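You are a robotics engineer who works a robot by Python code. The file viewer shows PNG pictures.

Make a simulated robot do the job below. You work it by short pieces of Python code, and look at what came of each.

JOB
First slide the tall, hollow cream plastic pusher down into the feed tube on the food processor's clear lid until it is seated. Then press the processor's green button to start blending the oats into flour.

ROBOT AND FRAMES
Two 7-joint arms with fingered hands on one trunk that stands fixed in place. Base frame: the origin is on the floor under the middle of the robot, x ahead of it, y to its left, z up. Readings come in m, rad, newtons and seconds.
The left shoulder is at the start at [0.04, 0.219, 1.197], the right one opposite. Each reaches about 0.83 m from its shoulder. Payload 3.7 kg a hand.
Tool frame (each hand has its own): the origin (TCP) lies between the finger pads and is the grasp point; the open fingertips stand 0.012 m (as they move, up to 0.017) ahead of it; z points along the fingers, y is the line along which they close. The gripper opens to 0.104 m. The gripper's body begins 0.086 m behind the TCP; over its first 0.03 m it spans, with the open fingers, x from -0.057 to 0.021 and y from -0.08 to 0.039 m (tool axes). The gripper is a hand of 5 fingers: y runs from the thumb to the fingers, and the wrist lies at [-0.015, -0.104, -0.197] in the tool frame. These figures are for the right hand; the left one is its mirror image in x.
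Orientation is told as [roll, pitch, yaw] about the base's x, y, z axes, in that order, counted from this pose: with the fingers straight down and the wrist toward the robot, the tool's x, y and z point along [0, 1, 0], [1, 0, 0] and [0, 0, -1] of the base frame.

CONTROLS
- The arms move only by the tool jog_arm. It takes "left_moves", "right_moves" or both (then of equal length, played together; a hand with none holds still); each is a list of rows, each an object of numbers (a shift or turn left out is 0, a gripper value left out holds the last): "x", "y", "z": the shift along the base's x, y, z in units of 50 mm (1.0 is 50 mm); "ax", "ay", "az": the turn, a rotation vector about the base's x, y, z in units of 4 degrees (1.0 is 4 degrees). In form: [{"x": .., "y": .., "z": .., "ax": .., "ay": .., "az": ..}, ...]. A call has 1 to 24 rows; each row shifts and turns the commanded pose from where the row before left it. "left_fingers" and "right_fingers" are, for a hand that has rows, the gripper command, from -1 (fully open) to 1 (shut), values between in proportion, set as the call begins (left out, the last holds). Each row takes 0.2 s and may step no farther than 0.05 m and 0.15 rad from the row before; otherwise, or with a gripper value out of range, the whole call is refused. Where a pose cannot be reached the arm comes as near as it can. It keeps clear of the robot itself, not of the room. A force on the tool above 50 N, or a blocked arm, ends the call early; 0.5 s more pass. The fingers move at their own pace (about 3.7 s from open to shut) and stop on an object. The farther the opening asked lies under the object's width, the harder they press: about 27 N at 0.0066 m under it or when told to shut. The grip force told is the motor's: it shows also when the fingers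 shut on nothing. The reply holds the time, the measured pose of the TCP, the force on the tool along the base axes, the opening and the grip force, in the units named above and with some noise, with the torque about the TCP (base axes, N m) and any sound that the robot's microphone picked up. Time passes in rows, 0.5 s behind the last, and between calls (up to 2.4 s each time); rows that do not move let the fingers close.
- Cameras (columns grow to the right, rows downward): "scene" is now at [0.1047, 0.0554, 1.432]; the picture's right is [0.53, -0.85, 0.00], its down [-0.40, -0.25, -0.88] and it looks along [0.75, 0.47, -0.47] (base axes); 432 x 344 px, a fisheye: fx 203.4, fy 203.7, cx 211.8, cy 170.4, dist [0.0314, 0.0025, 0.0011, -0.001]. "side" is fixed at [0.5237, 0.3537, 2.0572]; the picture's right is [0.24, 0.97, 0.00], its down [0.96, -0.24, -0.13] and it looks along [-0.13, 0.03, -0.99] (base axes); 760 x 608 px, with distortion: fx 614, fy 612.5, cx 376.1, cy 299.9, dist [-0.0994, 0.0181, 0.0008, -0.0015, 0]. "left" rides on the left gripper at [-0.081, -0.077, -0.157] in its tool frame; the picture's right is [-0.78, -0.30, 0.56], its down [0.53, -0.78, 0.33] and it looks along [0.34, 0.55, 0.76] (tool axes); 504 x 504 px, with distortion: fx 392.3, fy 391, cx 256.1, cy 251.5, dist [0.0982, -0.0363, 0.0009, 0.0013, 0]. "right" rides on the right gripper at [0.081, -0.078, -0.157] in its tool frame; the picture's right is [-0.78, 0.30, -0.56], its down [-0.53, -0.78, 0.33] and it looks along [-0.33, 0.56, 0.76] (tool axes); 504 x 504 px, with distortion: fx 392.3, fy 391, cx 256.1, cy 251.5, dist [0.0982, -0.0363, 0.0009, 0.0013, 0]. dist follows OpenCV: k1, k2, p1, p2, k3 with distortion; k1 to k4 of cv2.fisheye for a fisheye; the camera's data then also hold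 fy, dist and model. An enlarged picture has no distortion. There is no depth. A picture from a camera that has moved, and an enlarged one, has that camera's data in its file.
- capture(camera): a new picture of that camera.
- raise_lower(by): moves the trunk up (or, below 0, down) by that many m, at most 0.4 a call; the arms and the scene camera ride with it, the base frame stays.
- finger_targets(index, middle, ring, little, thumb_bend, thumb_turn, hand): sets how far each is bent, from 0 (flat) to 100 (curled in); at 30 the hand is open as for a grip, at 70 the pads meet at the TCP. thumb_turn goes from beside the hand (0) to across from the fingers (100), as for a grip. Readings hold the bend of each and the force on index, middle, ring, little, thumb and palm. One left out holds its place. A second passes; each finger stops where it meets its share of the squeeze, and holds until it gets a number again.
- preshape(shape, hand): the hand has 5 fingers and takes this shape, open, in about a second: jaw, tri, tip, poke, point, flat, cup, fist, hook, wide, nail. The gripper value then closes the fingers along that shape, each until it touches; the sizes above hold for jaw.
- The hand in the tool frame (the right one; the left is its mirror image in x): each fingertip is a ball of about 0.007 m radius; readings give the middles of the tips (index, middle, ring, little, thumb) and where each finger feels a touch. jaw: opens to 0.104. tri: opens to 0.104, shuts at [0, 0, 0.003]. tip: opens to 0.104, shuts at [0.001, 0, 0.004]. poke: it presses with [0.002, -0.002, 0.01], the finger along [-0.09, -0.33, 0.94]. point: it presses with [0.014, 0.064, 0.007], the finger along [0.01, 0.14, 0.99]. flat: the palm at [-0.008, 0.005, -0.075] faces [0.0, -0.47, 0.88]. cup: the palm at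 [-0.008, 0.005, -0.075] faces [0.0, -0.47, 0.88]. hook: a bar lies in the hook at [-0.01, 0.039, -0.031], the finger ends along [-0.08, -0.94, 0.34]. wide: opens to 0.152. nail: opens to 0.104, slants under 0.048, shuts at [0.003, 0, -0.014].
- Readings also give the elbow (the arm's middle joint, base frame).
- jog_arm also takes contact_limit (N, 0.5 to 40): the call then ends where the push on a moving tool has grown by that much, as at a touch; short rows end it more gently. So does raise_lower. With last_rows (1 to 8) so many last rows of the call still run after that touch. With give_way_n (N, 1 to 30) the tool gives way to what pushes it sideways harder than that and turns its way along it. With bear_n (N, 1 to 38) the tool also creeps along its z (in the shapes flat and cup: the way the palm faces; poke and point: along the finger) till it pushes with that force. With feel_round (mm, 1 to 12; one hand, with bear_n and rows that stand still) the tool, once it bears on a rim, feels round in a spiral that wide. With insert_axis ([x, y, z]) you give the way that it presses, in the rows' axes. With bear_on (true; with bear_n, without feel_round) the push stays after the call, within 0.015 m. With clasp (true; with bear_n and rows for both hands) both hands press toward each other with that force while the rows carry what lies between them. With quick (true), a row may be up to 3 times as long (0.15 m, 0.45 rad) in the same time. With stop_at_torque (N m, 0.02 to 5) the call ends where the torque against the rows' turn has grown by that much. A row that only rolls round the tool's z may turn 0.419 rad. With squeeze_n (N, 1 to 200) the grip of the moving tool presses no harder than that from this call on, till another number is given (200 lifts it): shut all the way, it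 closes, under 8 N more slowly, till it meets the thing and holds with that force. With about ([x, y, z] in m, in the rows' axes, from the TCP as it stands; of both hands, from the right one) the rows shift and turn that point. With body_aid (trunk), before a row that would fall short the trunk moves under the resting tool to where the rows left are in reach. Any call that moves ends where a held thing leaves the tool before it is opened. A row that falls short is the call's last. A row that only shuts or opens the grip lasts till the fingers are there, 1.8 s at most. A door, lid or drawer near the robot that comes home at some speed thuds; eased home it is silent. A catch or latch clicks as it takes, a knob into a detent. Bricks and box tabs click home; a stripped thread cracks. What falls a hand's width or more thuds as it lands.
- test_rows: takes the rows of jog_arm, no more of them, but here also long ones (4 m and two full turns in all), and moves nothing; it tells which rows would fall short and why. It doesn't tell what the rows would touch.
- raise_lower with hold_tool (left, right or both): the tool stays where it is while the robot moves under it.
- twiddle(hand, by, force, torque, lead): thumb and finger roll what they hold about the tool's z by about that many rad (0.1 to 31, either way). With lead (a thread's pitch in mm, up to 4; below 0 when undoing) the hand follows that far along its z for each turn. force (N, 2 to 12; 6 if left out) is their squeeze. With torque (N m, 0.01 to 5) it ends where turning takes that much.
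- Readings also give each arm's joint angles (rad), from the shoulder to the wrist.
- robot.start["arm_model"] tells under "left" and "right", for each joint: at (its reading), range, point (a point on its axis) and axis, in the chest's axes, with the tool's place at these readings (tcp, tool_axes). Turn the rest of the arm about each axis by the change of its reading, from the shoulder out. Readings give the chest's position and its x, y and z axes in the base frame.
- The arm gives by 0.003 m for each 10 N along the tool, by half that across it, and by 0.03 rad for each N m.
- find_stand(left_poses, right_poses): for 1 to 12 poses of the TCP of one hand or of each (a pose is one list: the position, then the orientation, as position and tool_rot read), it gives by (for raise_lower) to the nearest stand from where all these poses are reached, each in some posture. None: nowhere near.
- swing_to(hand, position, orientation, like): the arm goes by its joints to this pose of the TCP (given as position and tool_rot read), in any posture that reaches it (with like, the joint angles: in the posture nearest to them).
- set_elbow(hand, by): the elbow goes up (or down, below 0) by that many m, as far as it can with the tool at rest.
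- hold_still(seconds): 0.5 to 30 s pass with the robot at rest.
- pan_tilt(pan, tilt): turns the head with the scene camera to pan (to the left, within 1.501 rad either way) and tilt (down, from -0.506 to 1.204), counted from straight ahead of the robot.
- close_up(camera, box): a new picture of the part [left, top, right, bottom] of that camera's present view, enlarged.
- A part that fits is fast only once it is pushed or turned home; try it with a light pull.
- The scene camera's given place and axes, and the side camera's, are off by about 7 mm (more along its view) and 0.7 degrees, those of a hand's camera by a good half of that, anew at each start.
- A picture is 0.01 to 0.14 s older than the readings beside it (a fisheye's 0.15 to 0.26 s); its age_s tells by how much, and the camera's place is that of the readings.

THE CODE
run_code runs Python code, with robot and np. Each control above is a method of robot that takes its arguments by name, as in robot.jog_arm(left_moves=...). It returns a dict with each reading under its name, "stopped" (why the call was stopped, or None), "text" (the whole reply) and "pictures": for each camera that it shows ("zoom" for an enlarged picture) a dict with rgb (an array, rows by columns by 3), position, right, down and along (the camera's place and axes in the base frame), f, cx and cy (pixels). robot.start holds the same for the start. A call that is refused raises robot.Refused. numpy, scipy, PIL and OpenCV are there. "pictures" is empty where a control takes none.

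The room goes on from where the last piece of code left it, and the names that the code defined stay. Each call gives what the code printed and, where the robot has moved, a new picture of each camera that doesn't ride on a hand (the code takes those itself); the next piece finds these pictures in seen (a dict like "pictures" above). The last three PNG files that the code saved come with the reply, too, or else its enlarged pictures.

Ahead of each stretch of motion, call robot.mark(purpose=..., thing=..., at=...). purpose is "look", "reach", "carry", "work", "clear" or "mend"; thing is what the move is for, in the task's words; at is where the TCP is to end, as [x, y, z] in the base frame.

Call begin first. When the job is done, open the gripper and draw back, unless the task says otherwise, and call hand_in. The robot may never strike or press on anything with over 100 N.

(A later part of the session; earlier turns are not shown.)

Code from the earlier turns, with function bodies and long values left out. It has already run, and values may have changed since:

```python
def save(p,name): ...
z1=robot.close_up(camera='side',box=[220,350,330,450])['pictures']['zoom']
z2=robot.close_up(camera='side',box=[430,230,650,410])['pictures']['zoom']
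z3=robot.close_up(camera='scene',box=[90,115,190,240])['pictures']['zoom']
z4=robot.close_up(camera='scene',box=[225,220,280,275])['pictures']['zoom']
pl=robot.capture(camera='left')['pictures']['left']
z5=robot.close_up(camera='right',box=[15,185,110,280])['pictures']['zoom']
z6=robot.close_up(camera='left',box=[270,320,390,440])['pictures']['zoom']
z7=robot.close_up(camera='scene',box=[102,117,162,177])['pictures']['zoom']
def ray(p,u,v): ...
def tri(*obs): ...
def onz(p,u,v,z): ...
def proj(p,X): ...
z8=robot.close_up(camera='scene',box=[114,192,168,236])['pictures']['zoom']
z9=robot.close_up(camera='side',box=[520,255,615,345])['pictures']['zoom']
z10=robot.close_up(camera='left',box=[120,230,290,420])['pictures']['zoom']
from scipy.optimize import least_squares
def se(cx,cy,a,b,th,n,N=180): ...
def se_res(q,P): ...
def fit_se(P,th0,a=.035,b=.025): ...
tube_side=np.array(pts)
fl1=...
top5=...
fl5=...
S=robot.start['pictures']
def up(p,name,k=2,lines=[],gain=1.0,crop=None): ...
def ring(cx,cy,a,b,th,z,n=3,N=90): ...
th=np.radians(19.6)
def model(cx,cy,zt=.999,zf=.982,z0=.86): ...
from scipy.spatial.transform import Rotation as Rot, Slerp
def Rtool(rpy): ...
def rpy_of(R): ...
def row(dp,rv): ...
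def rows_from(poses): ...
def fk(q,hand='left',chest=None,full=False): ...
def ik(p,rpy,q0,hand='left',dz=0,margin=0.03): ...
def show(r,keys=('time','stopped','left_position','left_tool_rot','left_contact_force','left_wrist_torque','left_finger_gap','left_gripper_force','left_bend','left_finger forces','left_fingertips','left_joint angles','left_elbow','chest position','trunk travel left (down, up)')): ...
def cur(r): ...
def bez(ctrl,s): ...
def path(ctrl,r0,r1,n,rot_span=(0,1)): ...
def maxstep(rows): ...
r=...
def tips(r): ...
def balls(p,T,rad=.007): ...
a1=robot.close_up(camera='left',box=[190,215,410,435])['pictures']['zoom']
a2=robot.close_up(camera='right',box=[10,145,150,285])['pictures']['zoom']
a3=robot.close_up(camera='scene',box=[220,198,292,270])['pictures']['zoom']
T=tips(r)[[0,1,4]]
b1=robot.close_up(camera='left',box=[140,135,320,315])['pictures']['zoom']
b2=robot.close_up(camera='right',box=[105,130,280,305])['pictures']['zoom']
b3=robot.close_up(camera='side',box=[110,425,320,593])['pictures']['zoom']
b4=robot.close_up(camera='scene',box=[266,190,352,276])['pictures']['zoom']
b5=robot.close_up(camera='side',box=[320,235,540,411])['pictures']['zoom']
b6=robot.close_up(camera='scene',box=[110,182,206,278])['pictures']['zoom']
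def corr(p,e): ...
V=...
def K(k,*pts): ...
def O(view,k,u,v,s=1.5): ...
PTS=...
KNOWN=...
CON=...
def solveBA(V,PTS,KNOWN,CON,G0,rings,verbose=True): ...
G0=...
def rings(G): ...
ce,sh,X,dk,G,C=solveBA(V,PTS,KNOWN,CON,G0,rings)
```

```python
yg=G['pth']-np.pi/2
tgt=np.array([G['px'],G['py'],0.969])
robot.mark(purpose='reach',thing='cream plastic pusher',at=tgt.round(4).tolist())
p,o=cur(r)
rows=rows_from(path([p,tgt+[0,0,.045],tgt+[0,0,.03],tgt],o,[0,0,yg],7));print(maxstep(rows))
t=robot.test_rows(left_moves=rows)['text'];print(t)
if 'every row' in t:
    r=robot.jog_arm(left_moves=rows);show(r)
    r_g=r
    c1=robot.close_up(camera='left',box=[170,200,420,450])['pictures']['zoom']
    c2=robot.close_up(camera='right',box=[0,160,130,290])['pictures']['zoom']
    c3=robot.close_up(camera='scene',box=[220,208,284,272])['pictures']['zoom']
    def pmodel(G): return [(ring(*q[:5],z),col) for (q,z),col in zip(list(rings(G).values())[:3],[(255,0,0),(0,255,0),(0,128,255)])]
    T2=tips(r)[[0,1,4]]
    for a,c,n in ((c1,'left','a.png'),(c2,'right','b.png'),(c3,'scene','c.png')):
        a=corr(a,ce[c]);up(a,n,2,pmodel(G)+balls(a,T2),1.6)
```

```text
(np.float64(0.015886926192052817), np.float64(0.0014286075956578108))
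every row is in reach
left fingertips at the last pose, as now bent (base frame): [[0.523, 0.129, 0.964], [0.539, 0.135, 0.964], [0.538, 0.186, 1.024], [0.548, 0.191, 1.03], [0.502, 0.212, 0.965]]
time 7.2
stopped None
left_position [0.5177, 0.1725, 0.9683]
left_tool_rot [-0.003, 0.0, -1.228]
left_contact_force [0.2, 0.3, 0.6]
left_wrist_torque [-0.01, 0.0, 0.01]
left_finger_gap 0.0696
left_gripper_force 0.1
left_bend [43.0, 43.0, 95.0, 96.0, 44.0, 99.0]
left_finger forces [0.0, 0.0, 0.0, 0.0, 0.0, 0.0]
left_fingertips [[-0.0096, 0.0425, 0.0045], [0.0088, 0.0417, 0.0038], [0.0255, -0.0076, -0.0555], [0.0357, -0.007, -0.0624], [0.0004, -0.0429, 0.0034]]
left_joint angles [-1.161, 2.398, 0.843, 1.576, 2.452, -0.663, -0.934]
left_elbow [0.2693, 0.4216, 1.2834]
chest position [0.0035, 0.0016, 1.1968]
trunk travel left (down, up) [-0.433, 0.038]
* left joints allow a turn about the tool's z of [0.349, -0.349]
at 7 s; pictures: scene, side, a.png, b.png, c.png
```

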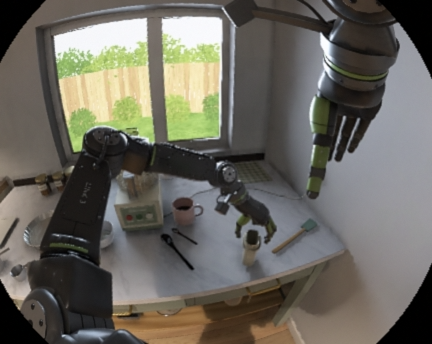

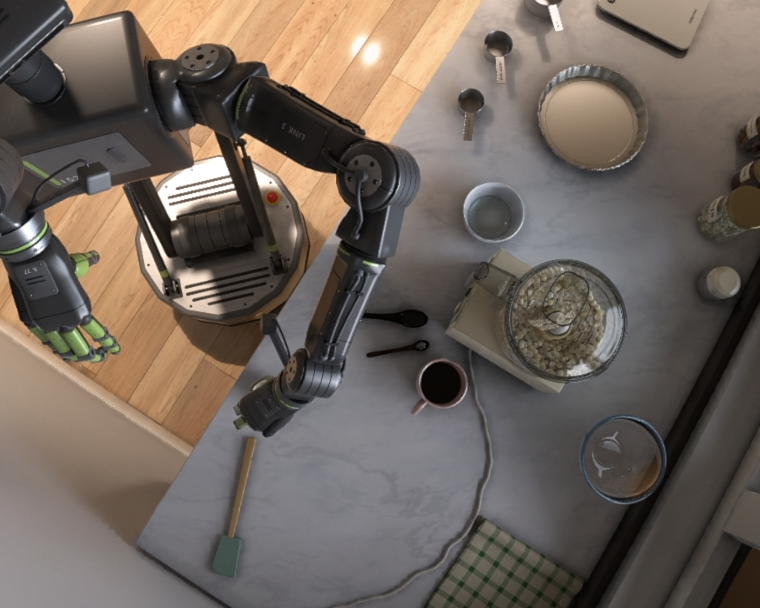

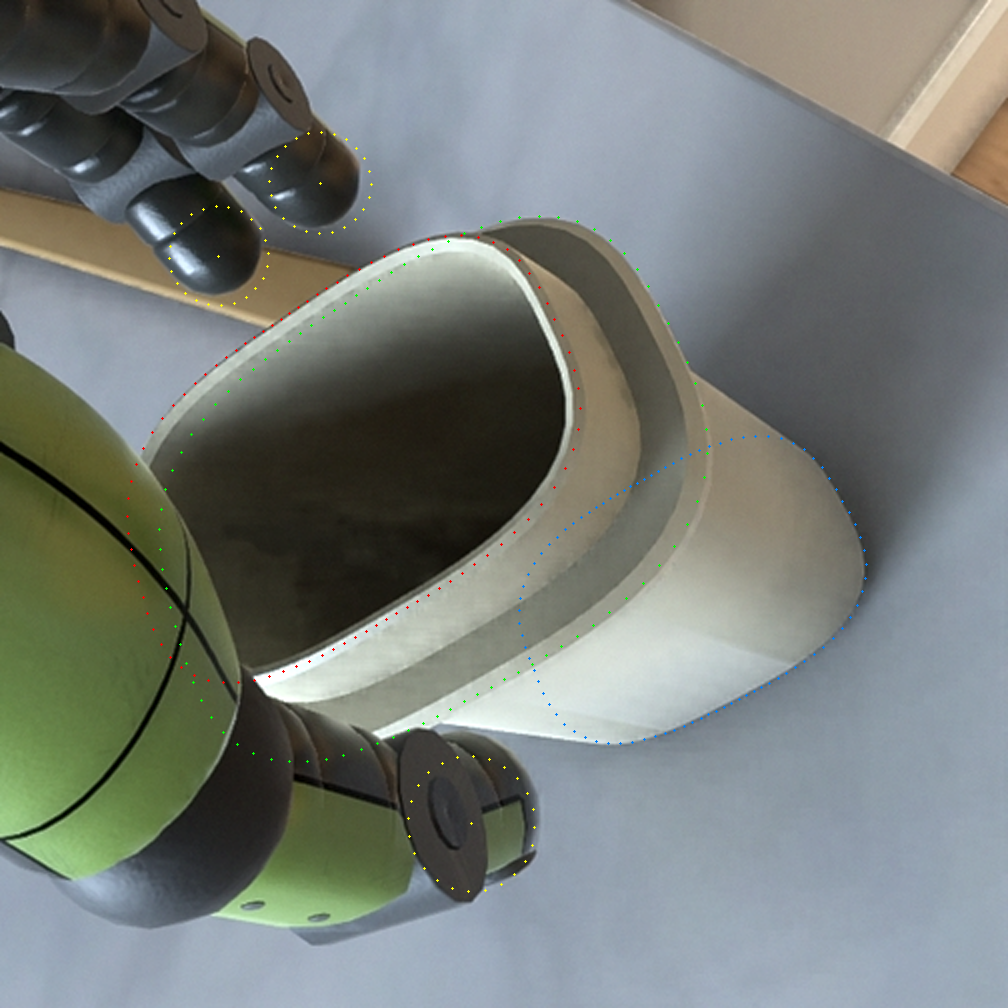

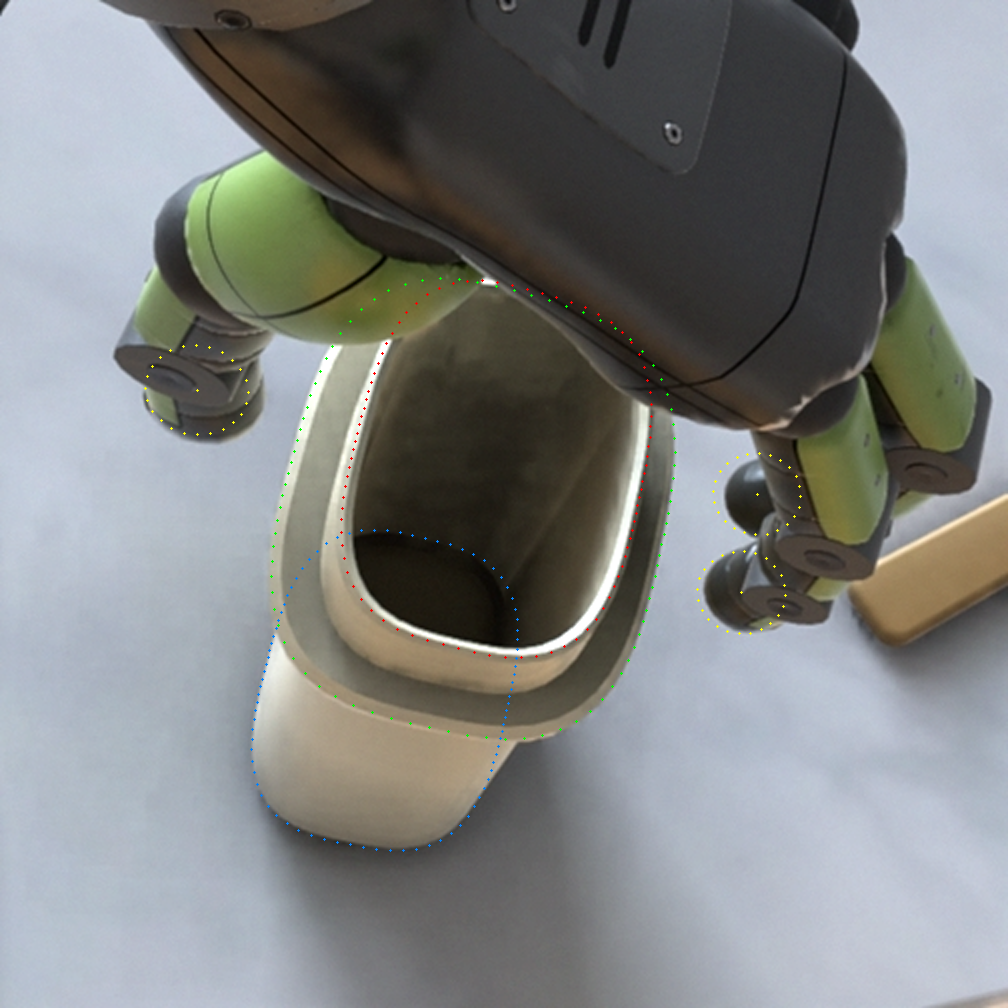

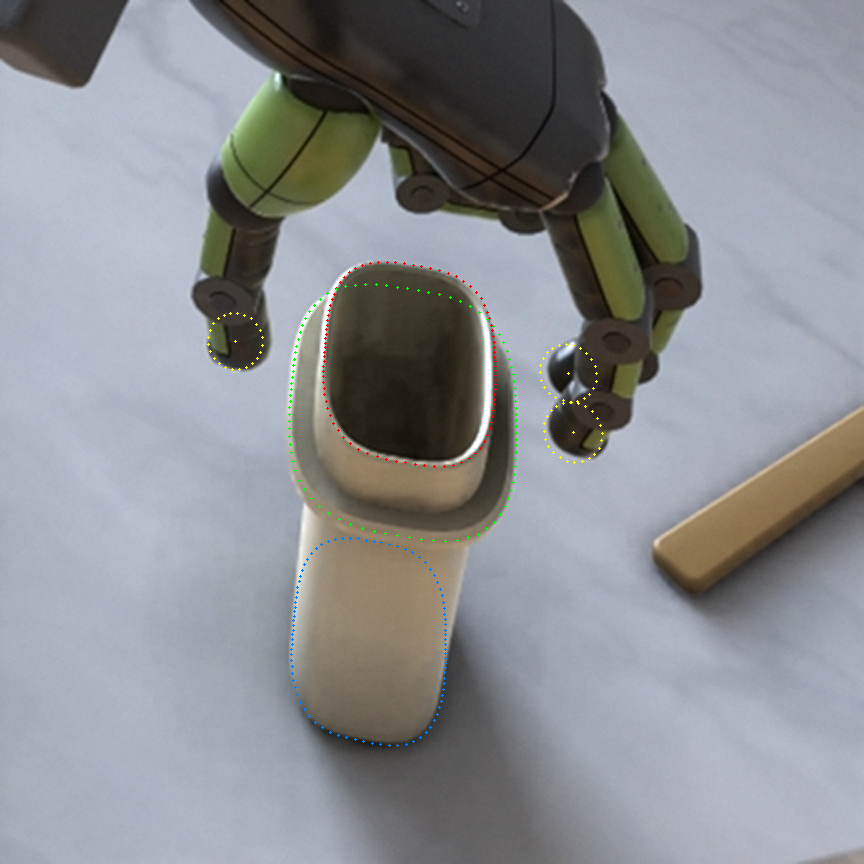

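```python
p,o=cur(r)
d=np.array([G['px'],G['py'],0.969])-p
rv=(Rot.from_euler('xyz',[0,0,yg])*Rot.from_euler('xyz',o).inv()).as_rotvec()
rows=[row(d,rv)]+[{} for _ in range(3)]
try:
    r=robot.jog_arm(left_moves=rows,left_fingers=1,squeeze_n=15)
except robot.Refused as e:
    print(e)
show(r)
c4=robot.close_up(camera='left',box=[170,200,420,450])['pictures']['zoom']
c5=robot.close_up(camera='right',box=[0,160,130,290])['pictures']['zoom']
c6=robot.close_up(camera='scene',box=[220,208,284,272])['pictures']['zoom']
T2=tips(r)[[0,1,4]];r_c=r
for a,c,n in ((c4,'left','a.png'),(c5,'right','b.png'),(c6,'scene','c.png')):
    a=corr(a,ce[c]);up(a,n,2,pmodel(G)+balls(a,T2),1.6)
```

```text
time 8.4
stopped None
left_position [0.5163, 0.169, 0.9695]
left_tool_rot [-0.002, -0.001, -1.22]
left_contact_force [-0.8, -0.1, -0.3]
left_wrist_torque [-0.03, 0.0, 0.01]
left_finger_gap 0.0418
left_gripper_force 0.8
left_bend [55.0, 55.0, 95.0, 96.0, 52.0, 100.0]
left_finger forces [0.7, 0.4, 0.0, 0.1, 1.2, 0.0]
left_fingertips [[-0.0089, 0.026, 0.0032], [0.0094, 0.027, 0.0043], [0.0255, -0.0076, -0.0555], [0.0357, -0.007, -0.0624], [0.0004, -0.0296, 0.003]]
left_joint angles [-1.154, 2.4, 0.838, 1.588, 2.449, -0.649, -0.916]
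left_elbow [0.2685, 0.4227, 1.2847]
chest position [0.0034, 0.0017, 1.1968]
trunk travel left (down, up) [-0.433, 0.038]
* left_mean force [0.09, 0.2, -0.06]
* left_touch [[-0.0083, 0.0199, 0.0041], [0.008, 0.0207, 0.0045], None, None, [-0.0004, -0.0234, 0.0034]]
* right_mean force [0.23, -0.16, 0.13]
* left joints allow a turn about the tool's z of [0.349, -0.349]
at 8 s; pictures: scene, side, a.png, b.png, c.png
```

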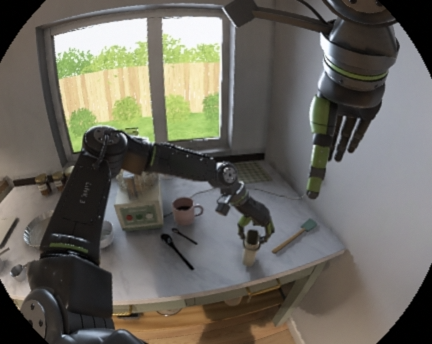

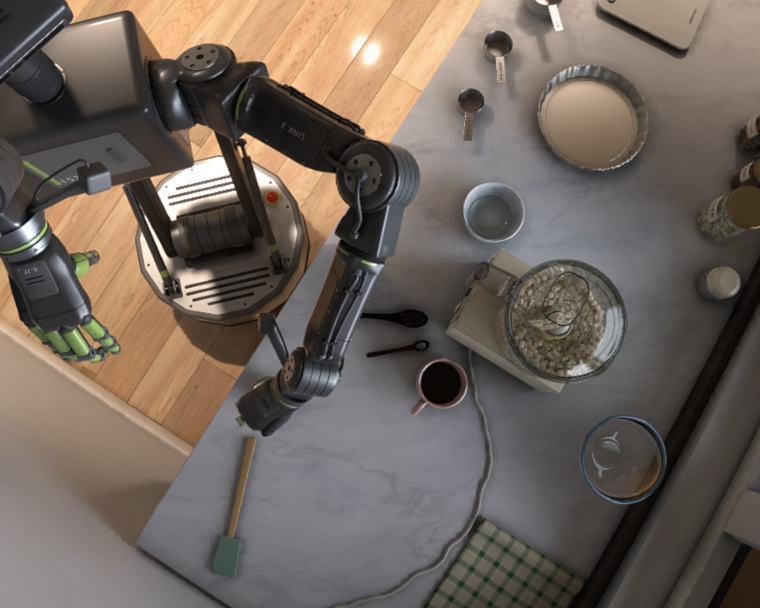

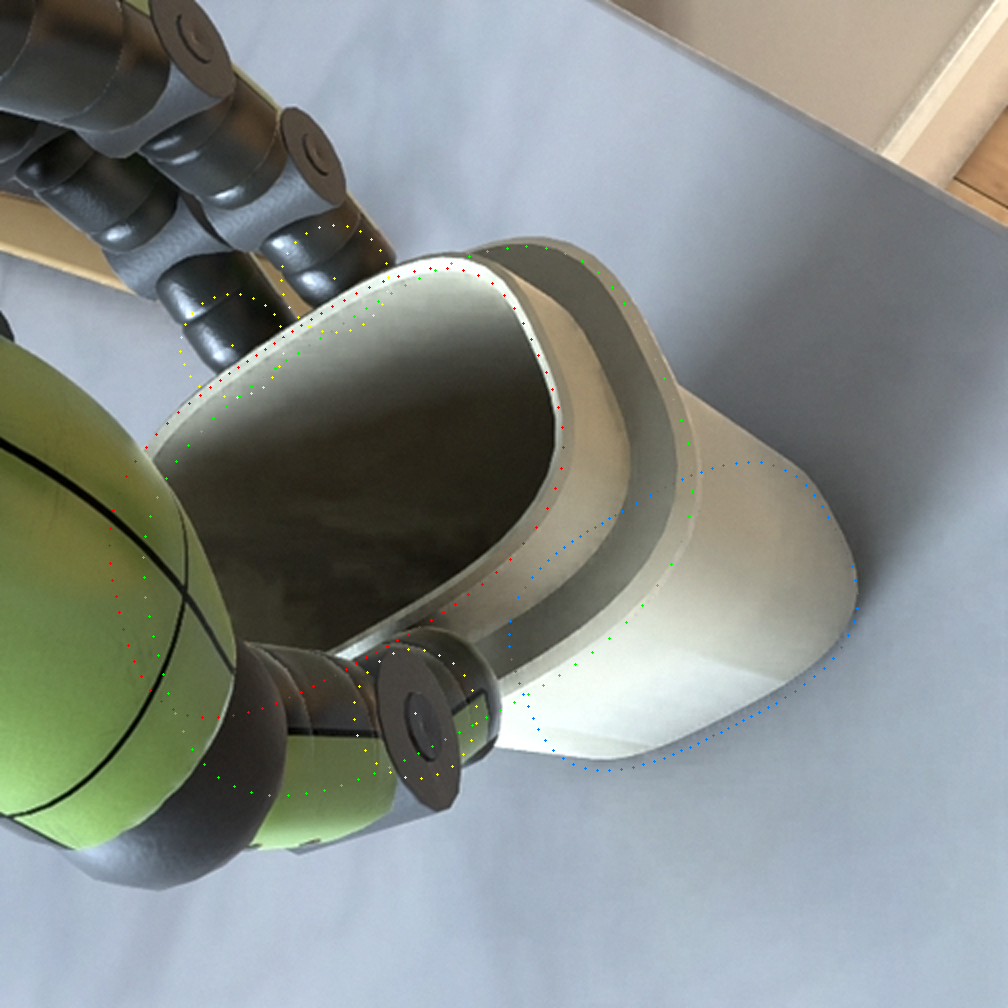

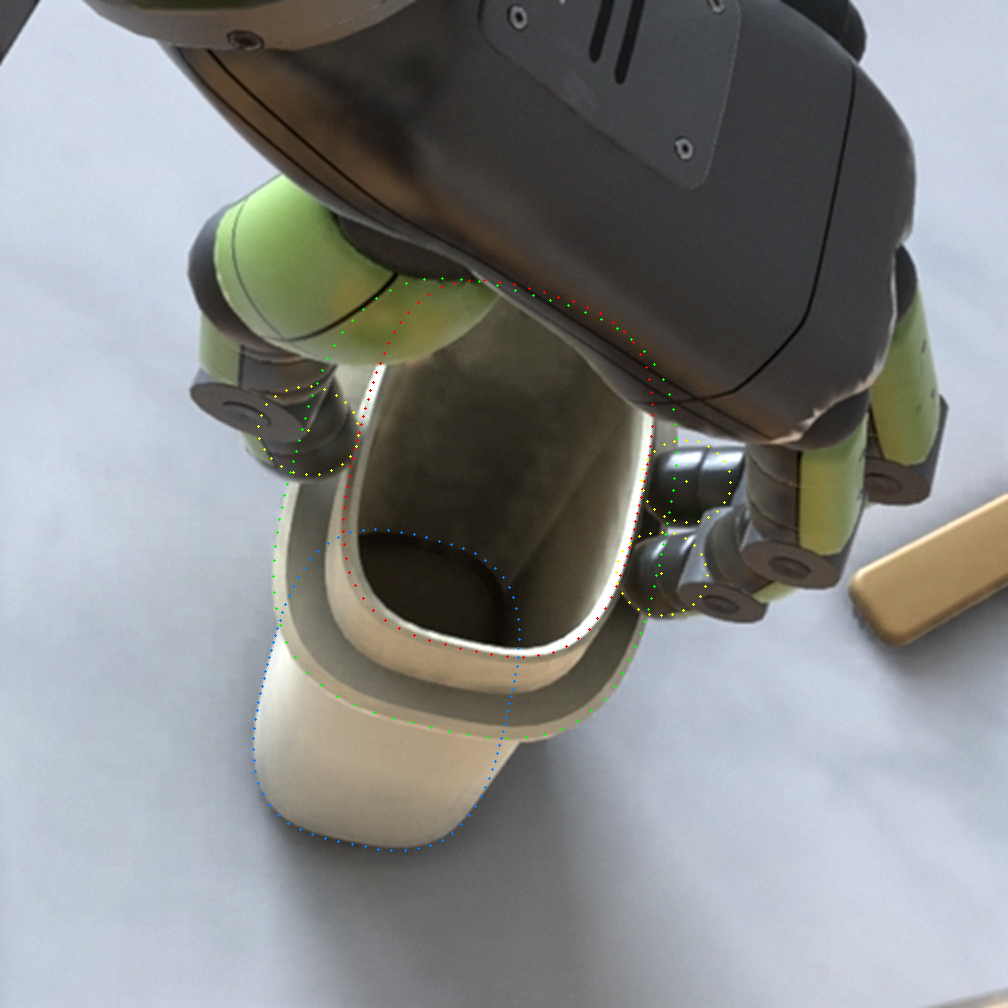

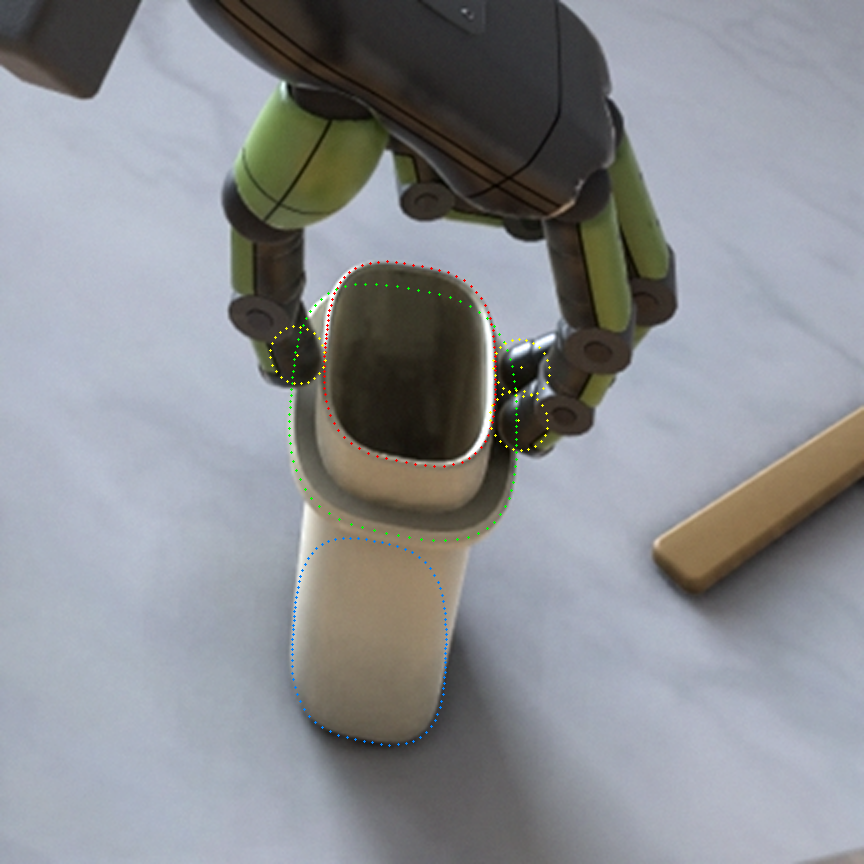

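```python
r=robot.hold_still(seconds=0.5);show(r);r_c2=r
c7=robot.close_up(camera='left',box=[170,200,420,450])['pictures']['zoom']
if r['left_gripper_force']>8 and 0.036<r['left_finger_gap']<0.045:
    robot.mark(purpose='carry',thing='cream plastic pusher',at=[.482,.634,1.36])
    r=robot.raise_lower(by=0.036);show(r);r_l=r
    d1=robot.close_up(camera='left',box=[170,200,420,450])['pictures']['zoom']
    d2=robot.close_up(camera='right',box=[0,160,130,290])['pictures']['zoom']
    d3=robot.close_up(camera='scene',box=[220,208,284,272])['pictures']['zoom']
    T2=tips(r)[[0,1,4]];dd=cur(r)[0]-cur(r_c)[0]
    for a,c,n in ((d1,'left','a.png'),(d2,'right','b.png'),(d3,'scene','c.png')):
        a=corr(a,ce[c]);up(a,n,2,[(L+dd,c_) for L,c_ in pmodel(G)]+balls(a,T2),1.6)
```

```text
time 8.9
stopped None
left_position [0.5163, 0.169, 0.9692]
left_tool_rot [-0.002, -0.001, -1.22]
left_contact_force [-0.4, 0.4, 0.2]
left_wrist_torque [0.01, -0.01, -0.04]
left_finger_gap 0.0389
left_gripper_force 14.9
left_bend [56.0, 56.0, 97.0, 98.0, 53.0, 100.0]
left_finger forces [5.8, 5.7, 0.1, 0.0, 11.7, 0.0]
left_fingertips [[-0.0098, 0.0255, 0.0039], [0.0077, 0.0249, 0.004], [0.0252, -0.0072, -0.058], [0.0362, -0.0075, -0.0631], [-0.0001, -0.0278, 0.0027]]
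left_joint angles [-1.154, 2.4, 0.838, 1.588, 2.449, -0.649, -0.916]
left_elbow [0.2685, 0.4227, 1.2847]
chest position [0.0035, 0.0017, 1.1968]
trunk travel left (down, up) [-0.433, 0.038]
* left_mean force [-0.1, -0.21, 0.35]
* left_touch [[-0.008, 0.0211, 0.0042], [0.0077, 0.0206, 0.0041], None, None, [-0.0005, -0.0225, 0.003]]
* right_mean force [0.21, -0.09, -0.14]
time 10.0
stopped None
left_position [0.5158, 0.17, 1.0037]
left_tool_rot [0.002, -0.002, -1.216]
left_contact_force [-0.1, -0.4, -0.4]
left_wrist_torque [0.0, -0.02, 0.03]
left_finger_gap 0.0373
left_gripper_force 15.6
left_bend [56.0, 56.0, 100.0, 100.0, 55.0, 100.0]
left_finger forces [7.3, 6.9, 0.0, 0.0, 14.2, 0.0]
left_fingertips [[-0.0098, 0.0255, 0.0039], [0.0095, 0.0255, 0.0038], [0.0245, -0.0064, -0.0643], [0.0364, -0.007, -0.0699], [-0.0001, -0.0278, 0.0027]]
left_joint angles [-1.147, 2.4, 0.831, 1.597, 2.442, -0.642, -0.909]
left_elbow [0.2697, 0.424, 1.3192]
chest position [0.0022, 0.0021, 1.2308]
trunk travel left (down, up) [-0.469, 0.002]
* left_touch [[-0.0088, 0.0194, 0.004], [0.0093, 0.0202, 0.0047], None, None, [-0.0001, -0.0224, 0.0026]]
at 10 s; pictures: scene, side, a.png, b.png, c.png
```

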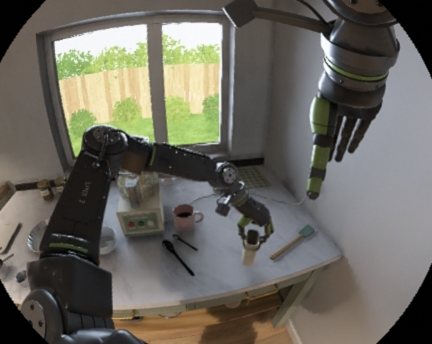

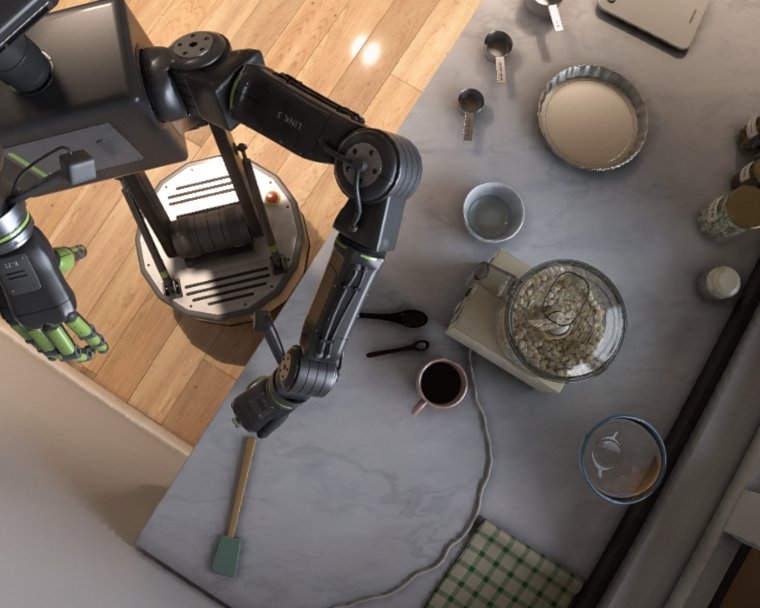

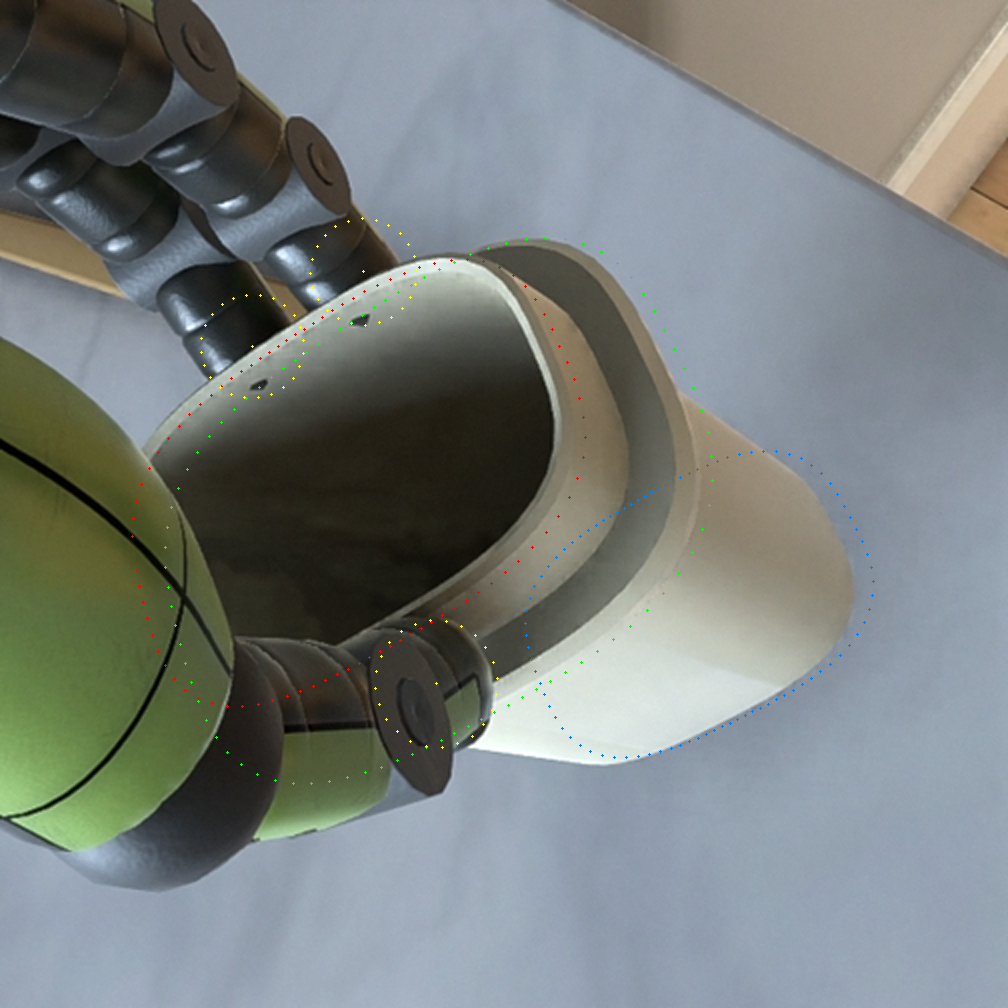

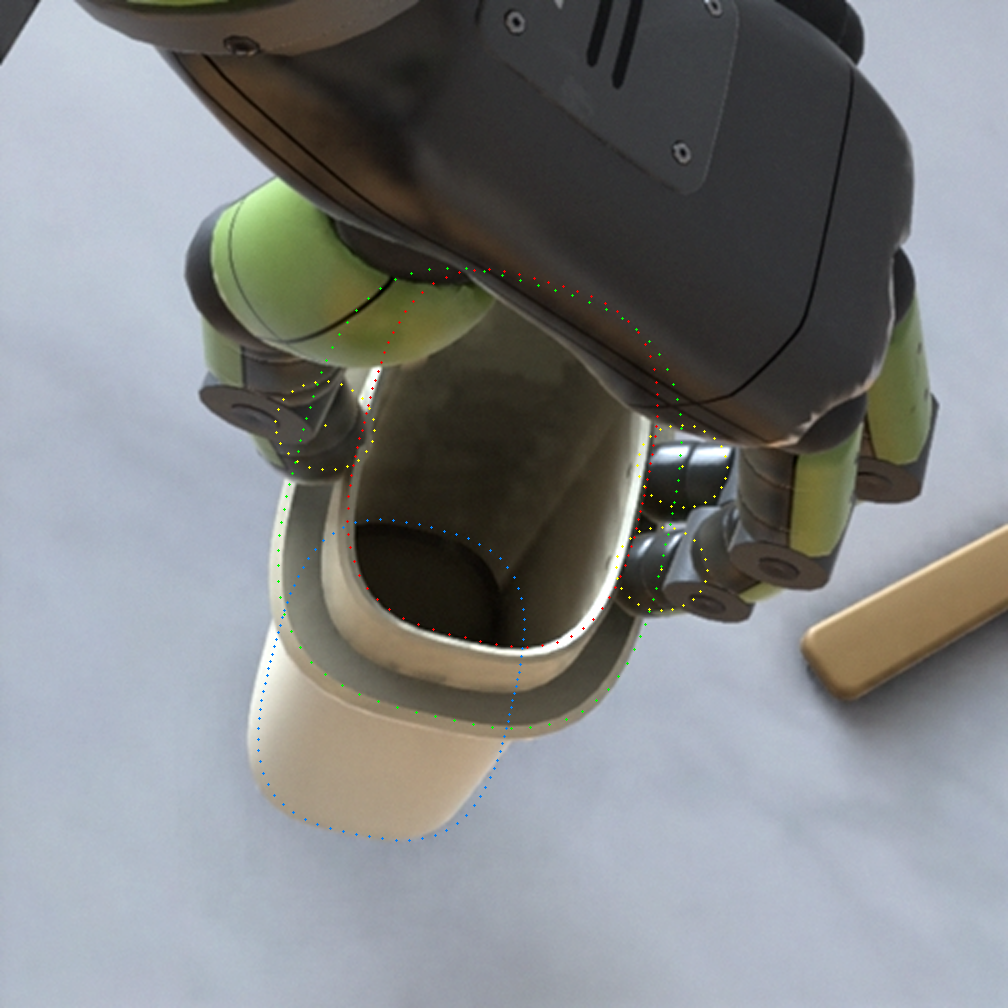

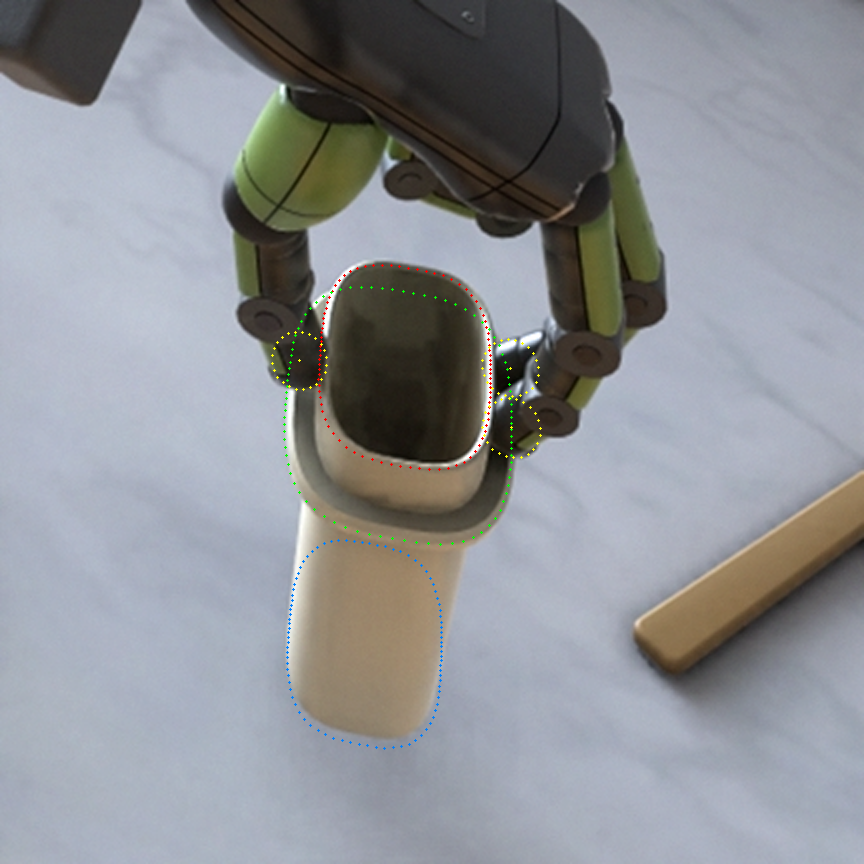

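```python
yt=G['tth']+np.pi/2
hover=np.array([G['tx'],G['ty'],1.357])
robot.mark(purpose='carry',thing='cream plastic pusher',at=hover.round(4).tolist())
p,o=cur(r)
ps=path([p,[.505,.2,1.24],[.45,.42,1.39],hover],o,[0,0,yt],24,(0.03,.97))
rows=rows_from(ps);print(maxstep(rows));print(np.array([np.r_[a,b[2]] for a,b in ps])[::2])
t=robot.test_rows(left_moves=rows)['text'];print(t)
if 'every row' in t and maxstep(rows)[1]<.15:
    r=robot.jog_arm(left_moves=rows);show(r);r_h=r
    e0=robot.capture(camera='left')['pictures']['left'];save(e0,'pl.png')
```

```text
(np.float64(0.03792090494900233), np.float64(0.12369623369553699))
[[ 0.5158  0.17    1.0037 -1.216 ]
 [ 0.5146  0.1737  1.0275 -1.2013]
 [ 0.5119  0.1826  1.0654 -1.0738]
 [ 0.5073  0.2001  1.1147 -0.9024]
 [ 0.5005  0.2296  1.1706 -0.6951]
 [ 0.4921  0.2725  1.2268 -0.4625]
 [ 0.4836  0.3276  1.2773 -0.2168]
 [ 0.4766  0.3911  1.3171  0.0289]
 [ 0.4727  0.457   1.3438  0.2615]
 [ 0.4724  0.519   1.3576  0.4688]
 [ 0.475   0.5713  1.3615  0.6402]
 [ 0.4788  0.6102  1.3599  0.7677]
 [ 0.4819  0.6338  1.357   0.7824]]
every row is in reach
left fingertips at the last pose, as now bent (base frame): [[0.507, 0.645, 1.354], [0.494, 0.658, 1.354], [0.461, 0.648, 1.422], [0.452, 0.656, 1.428], [0.463, 0.614, 1.355]]
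time 15.8
stopped None
left_position [0.4821, 0.6361, 1.3579]
left_tool_rot [0.005, 0.002, 0.779]
left_contact_force [-0.1, -1.0, 0.4]
left_wrist_torque [0.01, -0.04, 0.0]
left_finger_gap 0.0373
left_gripper_force 14.9
left_bend [56.0, 56.0, 100.0, 100.0, 55.0, 100.0]
left_finger forces [7.3, 6.9, 0.0, 0.0, 14.2, 0.0]
left_fingertips [[-0.0098, 0.0255, 0.0039], [0.0095, 0.0255, 0.0038], [0.0253, -0.0057, -0.065], [0.0372, -0.0066, -0.0707], [-0.0001, -0.0278, 0.0027]]
left_joint angles [-0.49, 2.396, 0.311, 0.597, 2.075, -1.346, 0.271]
left_elbow [0.1659, 0.4298, 1.4358]
chest position [0.0027, 0.0024, 1.2326]
trunk travel left (down, up) [-0.469, 0.002]
* left_touch [[-0.0092, 0.02, 0.004], [0.0089, 0.02, 0.0041], None, None, [-0.0001, -0.0237, 0.0032]]
* left joints allow a turn about the tool's z of [0.349, -0.524]
at 16 s; pictures: scene, side, pl.png
```

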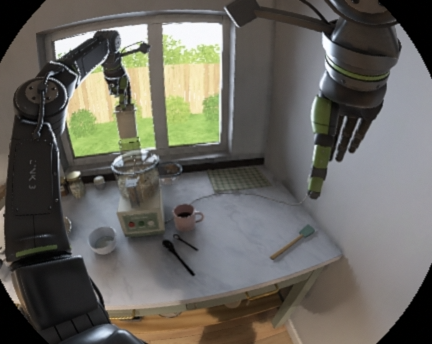

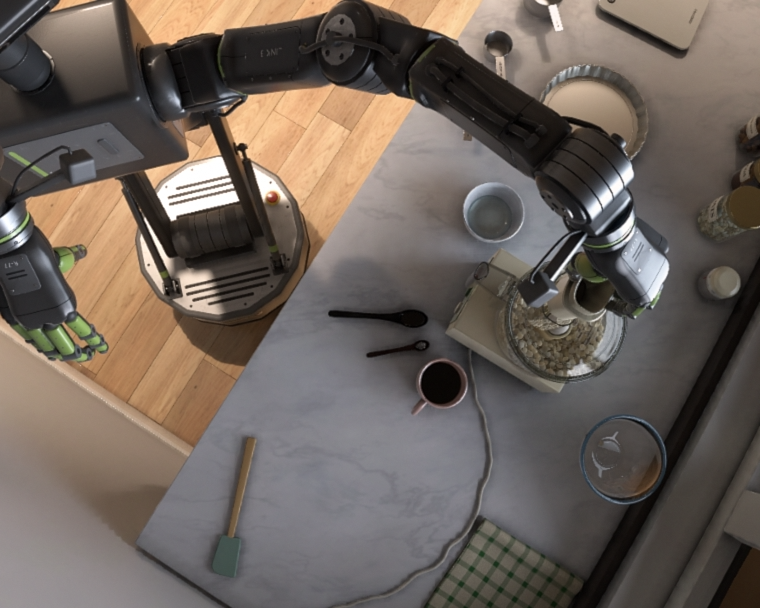

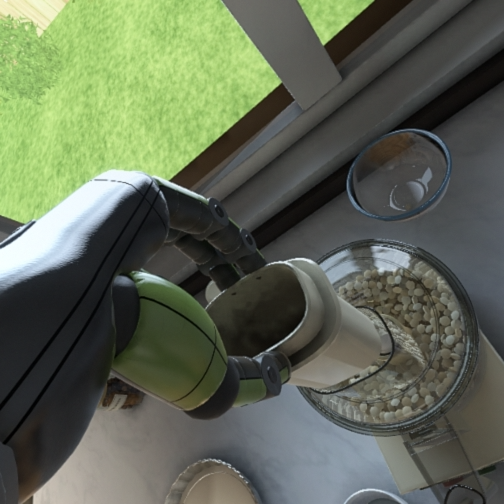

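```python
e1=robot.close_up(camera='left',box=[255,250,415,410])['pictures']['zoom']
e2=robot.close_up(camera='side',box=[530,255,630,335])['pictures']['zoom']
e3=robot.close_up(camera='scene',box=[98,98,158,158])['pictures']['zoom']
p,o=cur(r);Rt=Rtool(o)
def held(r):
    p,o=cur(r);Rt=Rtool(o)
    return [(p+(ring(0,-.001,a,b,0,z))@Rt.T,c) for a,b,z,c in ((G['ta'],G['tb'],-.002,(255,0,0)),(G['fa'],G['fb'],.0148,(0,255,0)),(G['ba'],G['bb'],.1075,(0,128,255)))]
tube=[(ring(G['tx'],G['ty'],G['ua'],G['ub'],G['tth'],G['tz']),(255,0,255))]
for a,c,n in ((e1,'left','a.png'),(e2,'side','b.png'),(e3,'scene','c.png')):
    a=corr(a,ce[c]);up(a,n,2,held(r)+tube,1.5)
```

```text
at 16 s; pictures: a.png, b.png, c.png
```

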